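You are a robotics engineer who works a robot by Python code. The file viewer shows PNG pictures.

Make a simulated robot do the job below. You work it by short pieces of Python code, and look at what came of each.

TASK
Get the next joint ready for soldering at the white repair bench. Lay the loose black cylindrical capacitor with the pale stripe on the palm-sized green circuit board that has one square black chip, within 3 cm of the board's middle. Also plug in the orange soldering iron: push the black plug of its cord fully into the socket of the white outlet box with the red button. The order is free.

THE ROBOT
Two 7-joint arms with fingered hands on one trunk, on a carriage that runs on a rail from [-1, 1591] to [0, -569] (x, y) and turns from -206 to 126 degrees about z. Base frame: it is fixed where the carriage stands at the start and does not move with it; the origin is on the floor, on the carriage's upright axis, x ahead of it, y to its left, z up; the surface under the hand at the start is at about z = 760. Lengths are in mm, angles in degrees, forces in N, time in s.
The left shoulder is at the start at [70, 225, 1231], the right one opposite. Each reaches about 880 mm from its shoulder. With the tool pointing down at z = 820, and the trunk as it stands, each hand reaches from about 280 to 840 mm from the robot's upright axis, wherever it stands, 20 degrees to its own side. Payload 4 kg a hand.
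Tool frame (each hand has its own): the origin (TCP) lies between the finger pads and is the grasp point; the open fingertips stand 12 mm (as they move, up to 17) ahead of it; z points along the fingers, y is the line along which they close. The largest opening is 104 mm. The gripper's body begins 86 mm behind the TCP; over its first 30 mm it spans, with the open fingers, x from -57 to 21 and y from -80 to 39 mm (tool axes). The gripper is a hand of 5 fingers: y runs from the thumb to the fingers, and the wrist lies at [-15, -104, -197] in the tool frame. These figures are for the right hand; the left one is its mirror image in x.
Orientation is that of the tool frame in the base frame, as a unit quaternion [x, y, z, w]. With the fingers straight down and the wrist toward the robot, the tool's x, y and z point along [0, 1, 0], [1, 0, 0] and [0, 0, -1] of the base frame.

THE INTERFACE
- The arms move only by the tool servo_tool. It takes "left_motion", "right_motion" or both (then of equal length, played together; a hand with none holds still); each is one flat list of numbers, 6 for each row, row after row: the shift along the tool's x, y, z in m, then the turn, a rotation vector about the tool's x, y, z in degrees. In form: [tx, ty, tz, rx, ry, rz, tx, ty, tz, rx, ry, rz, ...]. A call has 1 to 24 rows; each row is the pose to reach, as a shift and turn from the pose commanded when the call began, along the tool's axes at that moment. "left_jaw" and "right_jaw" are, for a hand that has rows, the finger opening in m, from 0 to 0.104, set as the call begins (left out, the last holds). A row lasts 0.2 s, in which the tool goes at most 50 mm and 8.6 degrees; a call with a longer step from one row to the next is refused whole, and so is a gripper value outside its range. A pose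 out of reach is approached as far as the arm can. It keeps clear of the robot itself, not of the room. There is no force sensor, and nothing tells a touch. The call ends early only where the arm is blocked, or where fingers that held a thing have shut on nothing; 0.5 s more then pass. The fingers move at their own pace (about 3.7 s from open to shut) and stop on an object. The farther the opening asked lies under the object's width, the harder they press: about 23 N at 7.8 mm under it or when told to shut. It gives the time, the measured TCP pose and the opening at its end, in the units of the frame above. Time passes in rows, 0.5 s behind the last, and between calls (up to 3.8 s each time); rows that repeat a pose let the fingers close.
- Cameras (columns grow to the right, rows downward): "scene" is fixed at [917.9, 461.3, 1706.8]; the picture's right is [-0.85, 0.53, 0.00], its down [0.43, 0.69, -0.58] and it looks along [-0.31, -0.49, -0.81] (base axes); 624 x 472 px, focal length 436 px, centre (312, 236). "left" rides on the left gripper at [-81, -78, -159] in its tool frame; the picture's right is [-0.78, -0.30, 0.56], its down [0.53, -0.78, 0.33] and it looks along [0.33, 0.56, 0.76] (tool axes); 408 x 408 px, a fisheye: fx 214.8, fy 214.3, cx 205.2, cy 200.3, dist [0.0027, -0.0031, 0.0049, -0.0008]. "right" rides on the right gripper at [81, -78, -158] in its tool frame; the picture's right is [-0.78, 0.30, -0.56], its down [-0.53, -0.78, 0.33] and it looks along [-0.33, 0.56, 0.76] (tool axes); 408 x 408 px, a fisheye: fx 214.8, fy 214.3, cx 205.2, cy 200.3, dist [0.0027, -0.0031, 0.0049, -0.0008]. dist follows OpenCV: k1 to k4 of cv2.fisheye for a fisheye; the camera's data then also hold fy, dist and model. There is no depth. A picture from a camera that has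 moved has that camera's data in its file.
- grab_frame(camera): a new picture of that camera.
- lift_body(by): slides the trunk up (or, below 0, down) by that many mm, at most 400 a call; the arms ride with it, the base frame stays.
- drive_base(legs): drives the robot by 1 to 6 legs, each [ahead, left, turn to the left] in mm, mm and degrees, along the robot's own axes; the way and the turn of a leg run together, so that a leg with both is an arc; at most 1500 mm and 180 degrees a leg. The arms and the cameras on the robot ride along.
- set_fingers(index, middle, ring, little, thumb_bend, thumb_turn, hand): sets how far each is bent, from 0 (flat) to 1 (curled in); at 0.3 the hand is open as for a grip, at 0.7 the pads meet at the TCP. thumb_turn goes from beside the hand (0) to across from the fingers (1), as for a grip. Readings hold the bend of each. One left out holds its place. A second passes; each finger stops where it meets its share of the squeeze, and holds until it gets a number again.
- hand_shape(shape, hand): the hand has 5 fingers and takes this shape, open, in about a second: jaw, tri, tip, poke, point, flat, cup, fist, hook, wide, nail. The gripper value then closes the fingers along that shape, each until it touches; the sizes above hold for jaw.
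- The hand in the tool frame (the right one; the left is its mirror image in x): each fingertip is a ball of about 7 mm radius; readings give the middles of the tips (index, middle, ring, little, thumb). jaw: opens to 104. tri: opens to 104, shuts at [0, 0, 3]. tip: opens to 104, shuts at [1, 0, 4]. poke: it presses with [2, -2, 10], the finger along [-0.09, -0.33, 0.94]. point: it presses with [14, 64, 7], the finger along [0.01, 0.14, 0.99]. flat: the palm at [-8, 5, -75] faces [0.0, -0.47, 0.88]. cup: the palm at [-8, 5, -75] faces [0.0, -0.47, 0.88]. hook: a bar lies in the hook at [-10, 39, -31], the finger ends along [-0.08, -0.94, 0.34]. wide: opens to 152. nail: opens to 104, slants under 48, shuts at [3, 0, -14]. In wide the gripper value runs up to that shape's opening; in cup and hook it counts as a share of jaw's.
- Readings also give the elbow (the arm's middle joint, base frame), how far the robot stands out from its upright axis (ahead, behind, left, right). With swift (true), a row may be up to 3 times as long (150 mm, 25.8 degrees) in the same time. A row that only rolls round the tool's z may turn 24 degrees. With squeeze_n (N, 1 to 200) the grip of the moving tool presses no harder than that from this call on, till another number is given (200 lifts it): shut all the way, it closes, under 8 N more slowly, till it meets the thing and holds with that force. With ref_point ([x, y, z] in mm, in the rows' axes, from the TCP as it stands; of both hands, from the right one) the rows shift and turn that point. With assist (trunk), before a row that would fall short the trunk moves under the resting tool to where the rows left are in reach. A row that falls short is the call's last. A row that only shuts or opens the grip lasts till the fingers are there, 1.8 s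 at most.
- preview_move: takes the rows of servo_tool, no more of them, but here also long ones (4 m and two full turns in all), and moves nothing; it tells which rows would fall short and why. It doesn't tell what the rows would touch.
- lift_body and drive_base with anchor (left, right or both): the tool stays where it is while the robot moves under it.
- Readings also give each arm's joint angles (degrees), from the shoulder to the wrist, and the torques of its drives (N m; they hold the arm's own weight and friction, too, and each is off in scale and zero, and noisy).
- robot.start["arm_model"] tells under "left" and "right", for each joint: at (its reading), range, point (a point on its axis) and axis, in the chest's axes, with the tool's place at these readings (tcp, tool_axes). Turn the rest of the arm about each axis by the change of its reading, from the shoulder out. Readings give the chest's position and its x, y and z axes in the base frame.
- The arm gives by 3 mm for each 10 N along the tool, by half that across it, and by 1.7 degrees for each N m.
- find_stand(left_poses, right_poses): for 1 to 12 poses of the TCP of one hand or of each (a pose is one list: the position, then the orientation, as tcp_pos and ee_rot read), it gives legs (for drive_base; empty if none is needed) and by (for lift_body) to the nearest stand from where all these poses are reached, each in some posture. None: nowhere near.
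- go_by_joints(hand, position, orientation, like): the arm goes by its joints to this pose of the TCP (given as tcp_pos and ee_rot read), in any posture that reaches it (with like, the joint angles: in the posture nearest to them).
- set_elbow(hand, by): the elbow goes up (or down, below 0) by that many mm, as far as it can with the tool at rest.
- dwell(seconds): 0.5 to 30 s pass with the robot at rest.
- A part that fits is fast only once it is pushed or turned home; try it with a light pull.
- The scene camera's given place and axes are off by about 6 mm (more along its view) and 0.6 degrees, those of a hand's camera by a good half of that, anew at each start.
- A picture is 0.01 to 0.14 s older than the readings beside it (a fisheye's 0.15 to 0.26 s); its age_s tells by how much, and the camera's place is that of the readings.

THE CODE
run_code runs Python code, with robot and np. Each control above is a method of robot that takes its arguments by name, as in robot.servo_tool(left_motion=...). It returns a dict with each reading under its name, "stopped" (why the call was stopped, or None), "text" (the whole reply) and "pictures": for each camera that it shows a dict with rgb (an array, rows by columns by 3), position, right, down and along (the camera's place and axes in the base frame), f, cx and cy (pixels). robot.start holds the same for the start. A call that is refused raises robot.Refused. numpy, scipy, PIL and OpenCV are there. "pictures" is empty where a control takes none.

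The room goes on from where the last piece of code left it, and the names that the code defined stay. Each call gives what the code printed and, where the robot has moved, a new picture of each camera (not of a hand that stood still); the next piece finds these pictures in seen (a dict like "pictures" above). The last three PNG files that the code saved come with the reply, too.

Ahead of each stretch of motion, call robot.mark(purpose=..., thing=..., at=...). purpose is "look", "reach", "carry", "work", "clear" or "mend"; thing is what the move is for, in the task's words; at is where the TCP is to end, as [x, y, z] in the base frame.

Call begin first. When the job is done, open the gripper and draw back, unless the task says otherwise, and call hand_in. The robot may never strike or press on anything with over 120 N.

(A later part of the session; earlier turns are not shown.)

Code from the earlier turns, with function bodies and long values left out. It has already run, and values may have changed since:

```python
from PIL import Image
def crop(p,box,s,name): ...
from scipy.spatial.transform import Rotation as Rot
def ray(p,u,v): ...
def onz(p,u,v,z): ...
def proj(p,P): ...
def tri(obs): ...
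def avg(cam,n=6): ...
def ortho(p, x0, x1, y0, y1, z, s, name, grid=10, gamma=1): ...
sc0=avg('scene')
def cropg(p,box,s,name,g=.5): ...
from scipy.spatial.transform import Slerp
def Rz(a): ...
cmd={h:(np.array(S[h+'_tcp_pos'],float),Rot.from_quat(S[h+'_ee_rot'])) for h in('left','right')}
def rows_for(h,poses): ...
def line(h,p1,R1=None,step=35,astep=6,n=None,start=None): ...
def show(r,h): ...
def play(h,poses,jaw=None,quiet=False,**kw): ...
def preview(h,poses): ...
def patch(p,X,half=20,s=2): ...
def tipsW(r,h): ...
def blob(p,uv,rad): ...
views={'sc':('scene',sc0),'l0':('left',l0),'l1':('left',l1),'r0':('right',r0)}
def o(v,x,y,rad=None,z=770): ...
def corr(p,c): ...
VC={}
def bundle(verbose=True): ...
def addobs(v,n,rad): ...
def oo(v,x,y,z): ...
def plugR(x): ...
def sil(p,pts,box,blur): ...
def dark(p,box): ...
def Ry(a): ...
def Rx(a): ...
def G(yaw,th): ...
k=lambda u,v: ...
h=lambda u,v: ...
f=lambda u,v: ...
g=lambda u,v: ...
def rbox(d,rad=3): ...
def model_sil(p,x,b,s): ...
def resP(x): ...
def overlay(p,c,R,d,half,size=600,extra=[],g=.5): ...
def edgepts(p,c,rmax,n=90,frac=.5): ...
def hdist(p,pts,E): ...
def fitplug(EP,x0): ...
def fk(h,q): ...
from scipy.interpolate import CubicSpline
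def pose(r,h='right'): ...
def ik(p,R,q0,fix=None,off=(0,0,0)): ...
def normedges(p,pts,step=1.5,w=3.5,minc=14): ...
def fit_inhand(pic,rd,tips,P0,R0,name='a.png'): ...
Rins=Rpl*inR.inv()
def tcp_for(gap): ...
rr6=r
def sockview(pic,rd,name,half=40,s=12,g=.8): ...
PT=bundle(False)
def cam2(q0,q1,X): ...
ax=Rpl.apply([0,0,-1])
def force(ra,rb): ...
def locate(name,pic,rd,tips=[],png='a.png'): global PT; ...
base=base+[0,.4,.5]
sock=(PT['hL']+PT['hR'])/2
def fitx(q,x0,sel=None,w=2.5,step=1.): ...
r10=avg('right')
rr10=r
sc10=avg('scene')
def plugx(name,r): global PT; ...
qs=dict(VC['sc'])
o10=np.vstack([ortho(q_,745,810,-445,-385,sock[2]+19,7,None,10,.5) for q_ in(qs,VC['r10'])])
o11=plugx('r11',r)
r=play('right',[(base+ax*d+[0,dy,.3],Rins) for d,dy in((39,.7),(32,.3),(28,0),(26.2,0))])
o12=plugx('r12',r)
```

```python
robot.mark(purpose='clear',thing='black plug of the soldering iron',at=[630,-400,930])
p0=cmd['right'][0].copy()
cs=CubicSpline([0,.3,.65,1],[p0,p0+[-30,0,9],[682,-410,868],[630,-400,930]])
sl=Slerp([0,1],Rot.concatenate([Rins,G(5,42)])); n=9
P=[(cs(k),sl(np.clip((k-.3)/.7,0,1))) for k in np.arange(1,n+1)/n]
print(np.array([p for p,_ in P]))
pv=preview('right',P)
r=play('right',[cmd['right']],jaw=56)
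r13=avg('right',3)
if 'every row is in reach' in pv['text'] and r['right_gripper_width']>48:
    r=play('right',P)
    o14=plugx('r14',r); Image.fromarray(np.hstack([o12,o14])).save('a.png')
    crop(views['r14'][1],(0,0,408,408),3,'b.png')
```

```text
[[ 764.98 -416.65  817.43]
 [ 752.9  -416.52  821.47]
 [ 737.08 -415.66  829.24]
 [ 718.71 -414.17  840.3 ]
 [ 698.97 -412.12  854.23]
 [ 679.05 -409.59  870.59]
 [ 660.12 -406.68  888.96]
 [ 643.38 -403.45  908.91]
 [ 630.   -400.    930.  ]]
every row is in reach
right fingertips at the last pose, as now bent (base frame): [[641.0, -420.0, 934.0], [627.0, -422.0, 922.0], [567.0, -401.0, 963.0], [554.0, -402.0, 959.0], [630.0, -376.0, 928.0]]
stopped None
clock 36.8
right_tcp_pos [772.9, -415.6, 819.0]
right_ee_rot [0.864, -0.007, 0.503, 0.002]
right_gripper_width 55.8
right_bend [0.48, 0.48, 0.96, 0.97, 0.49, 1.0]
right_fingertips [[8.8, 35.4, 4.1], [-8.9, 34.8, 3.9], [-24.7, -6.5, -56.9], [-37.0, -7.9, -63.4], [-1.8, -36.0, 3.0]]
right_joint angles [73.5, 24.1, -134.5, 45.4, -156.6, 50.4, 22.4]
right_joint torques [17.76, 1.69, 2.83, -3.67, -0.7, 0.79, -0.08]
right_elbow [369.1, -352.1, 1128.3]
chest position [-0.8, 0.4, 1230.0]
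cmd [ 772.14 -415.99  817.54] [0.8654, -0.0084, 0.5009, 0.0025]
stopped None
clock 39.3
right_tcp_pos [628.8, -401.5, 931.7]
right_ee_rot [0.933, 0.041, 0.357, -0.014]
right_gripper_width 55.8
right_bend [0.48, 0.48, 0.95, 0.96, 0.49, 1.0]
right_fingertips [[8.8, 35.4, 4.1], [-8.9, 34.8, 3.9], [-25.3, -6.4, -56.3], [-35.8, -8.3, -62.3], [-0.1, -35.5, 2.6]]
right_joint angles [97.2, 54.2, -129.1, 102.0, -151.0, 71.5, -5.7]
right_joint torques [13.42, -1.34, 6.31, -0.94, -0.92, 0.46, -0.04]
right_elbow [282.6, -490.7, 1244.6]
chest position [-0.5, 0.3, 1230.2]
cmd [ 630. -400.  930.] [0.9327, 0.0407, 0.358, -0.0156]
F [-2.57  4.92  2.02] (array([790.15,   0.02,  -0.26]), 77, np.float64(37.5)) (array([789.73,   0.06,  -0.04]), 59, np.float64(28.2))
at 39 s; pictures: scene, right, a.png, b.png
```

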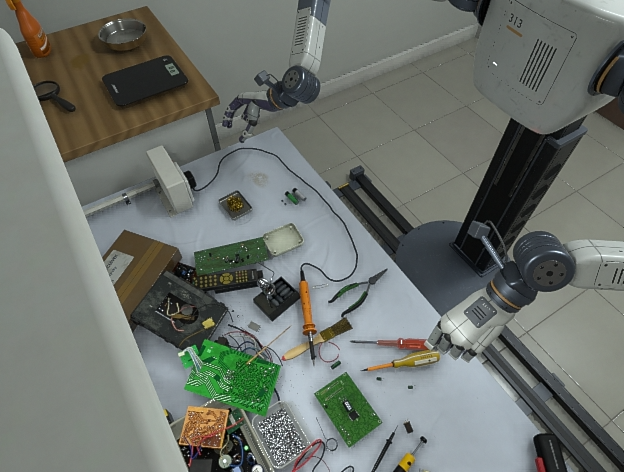

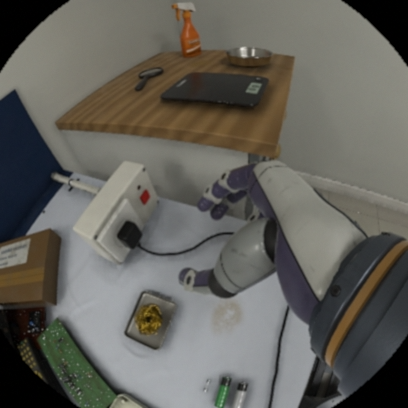

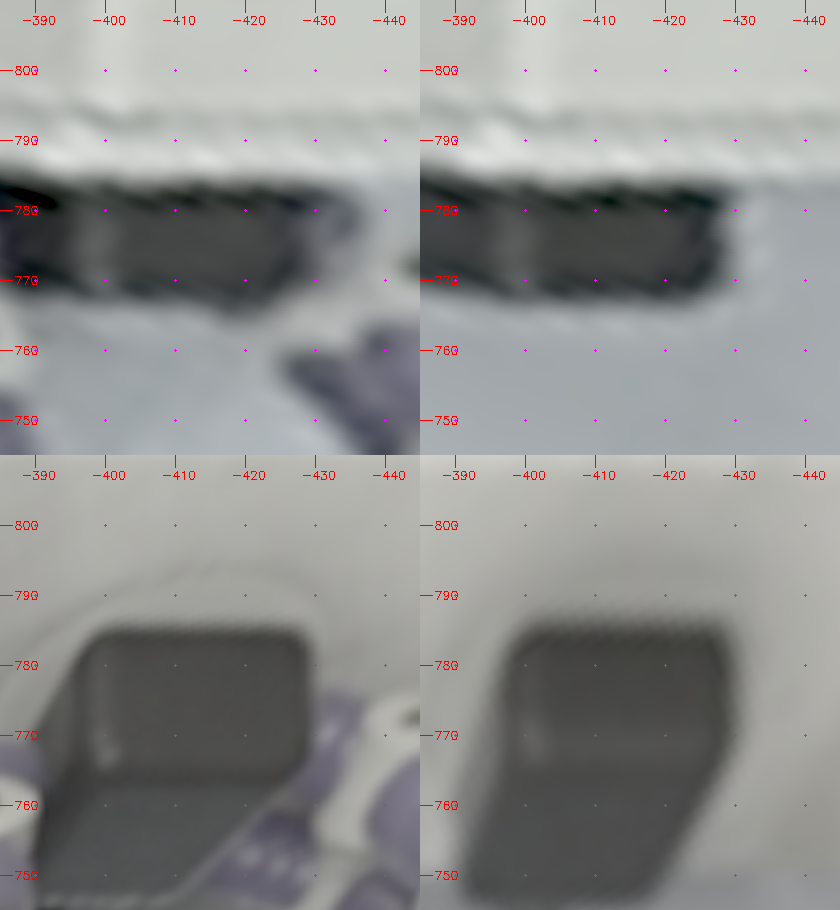

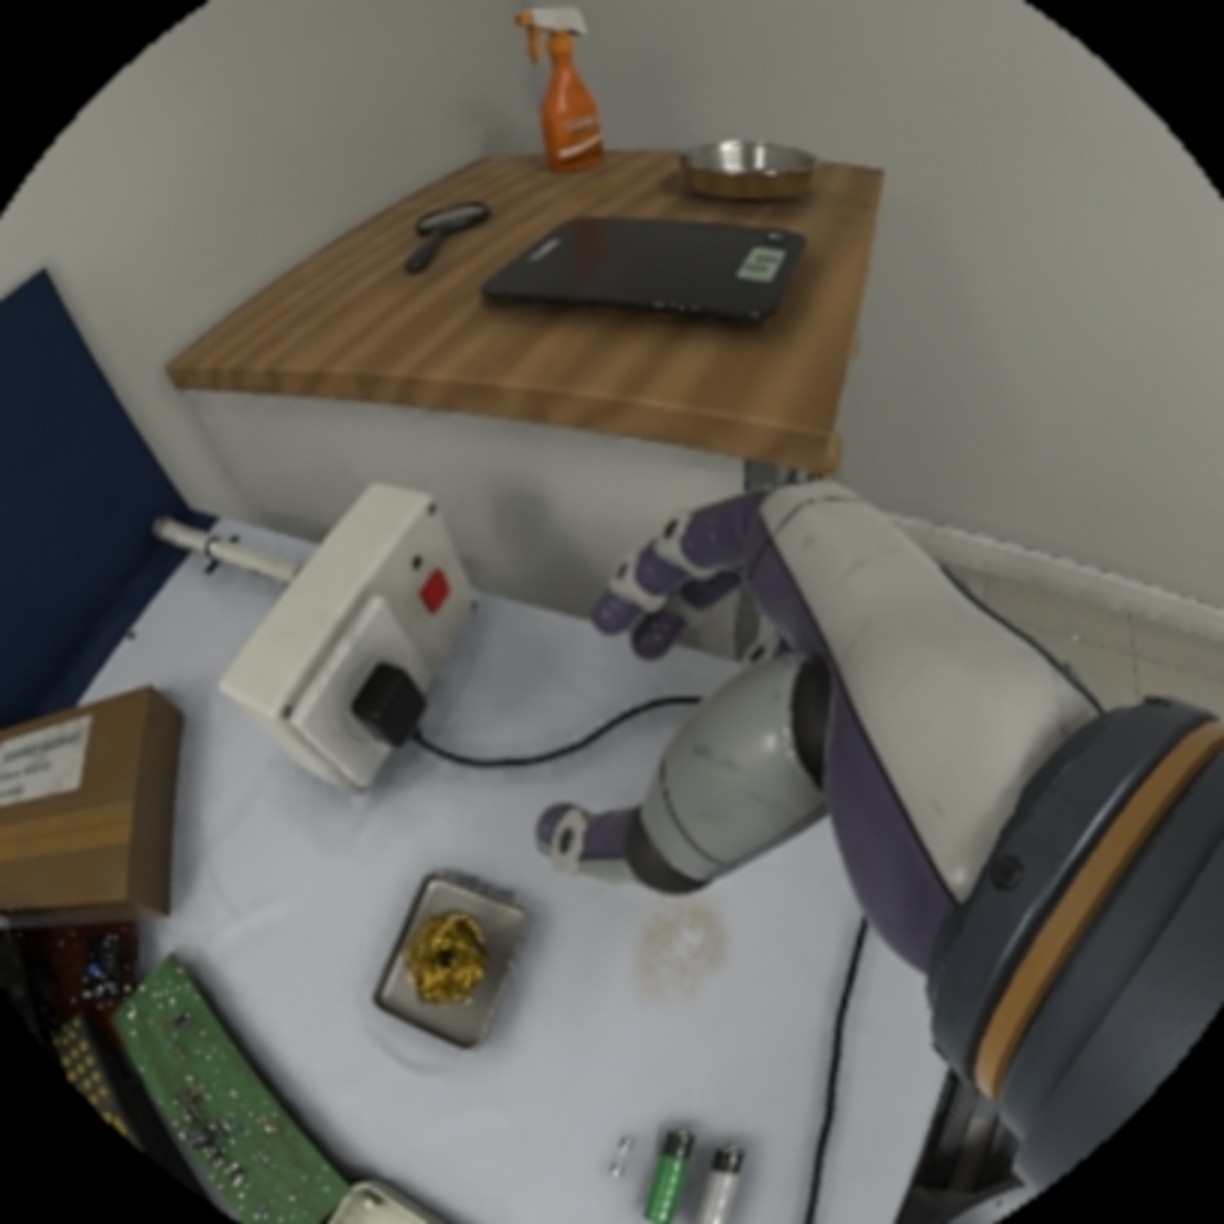

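```python
scE=avg('scene')
A=sc0['rgb'];B=scE['rgb']*np.median(A)/np.median(scE['rgb'])
d=np.clip(np.abs(A-B).max(2)*3,0,255).astype(np.uint8)
Image.fromarray(d).resize((1248,944)).save('a.png')
qs=dict(VC['sc']); qs['rgb']=scE['rgb']; ortho(qs,690,800,230,375,777,6,'b.png',10,.7)
```

```text
at 39 s; pictures: a.png, b.png
```

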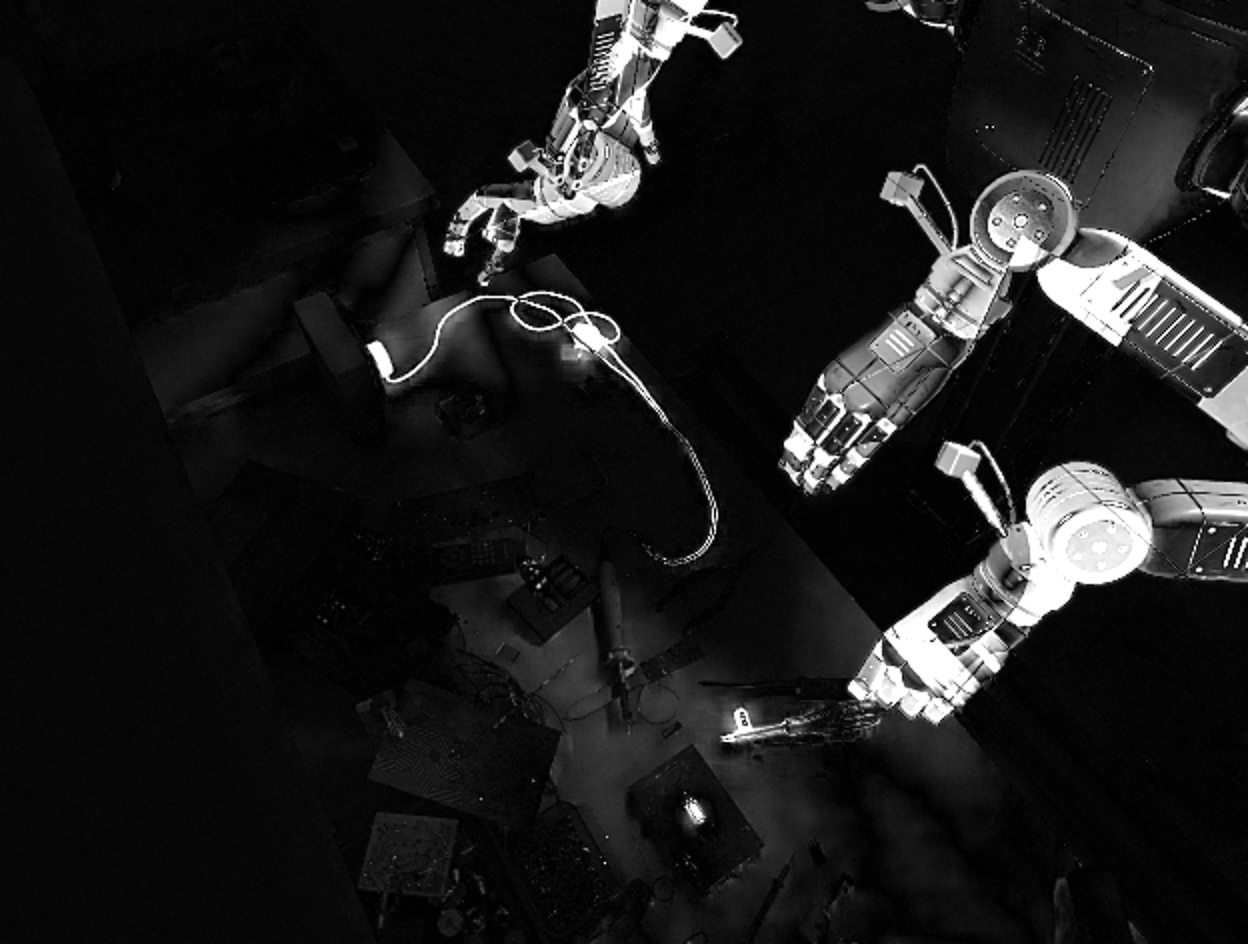

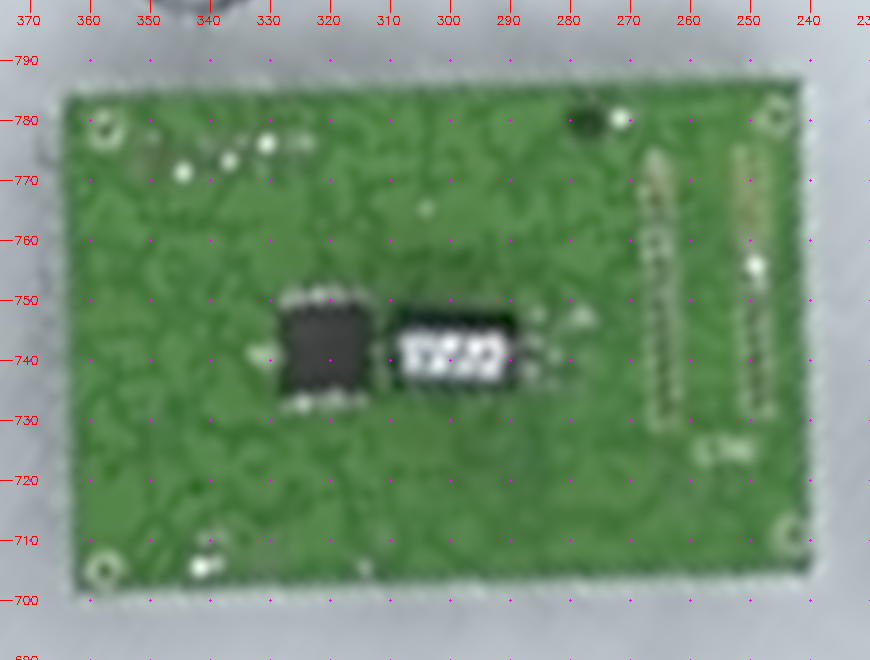

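Request:
hand_in()

```text
Handed in.
```

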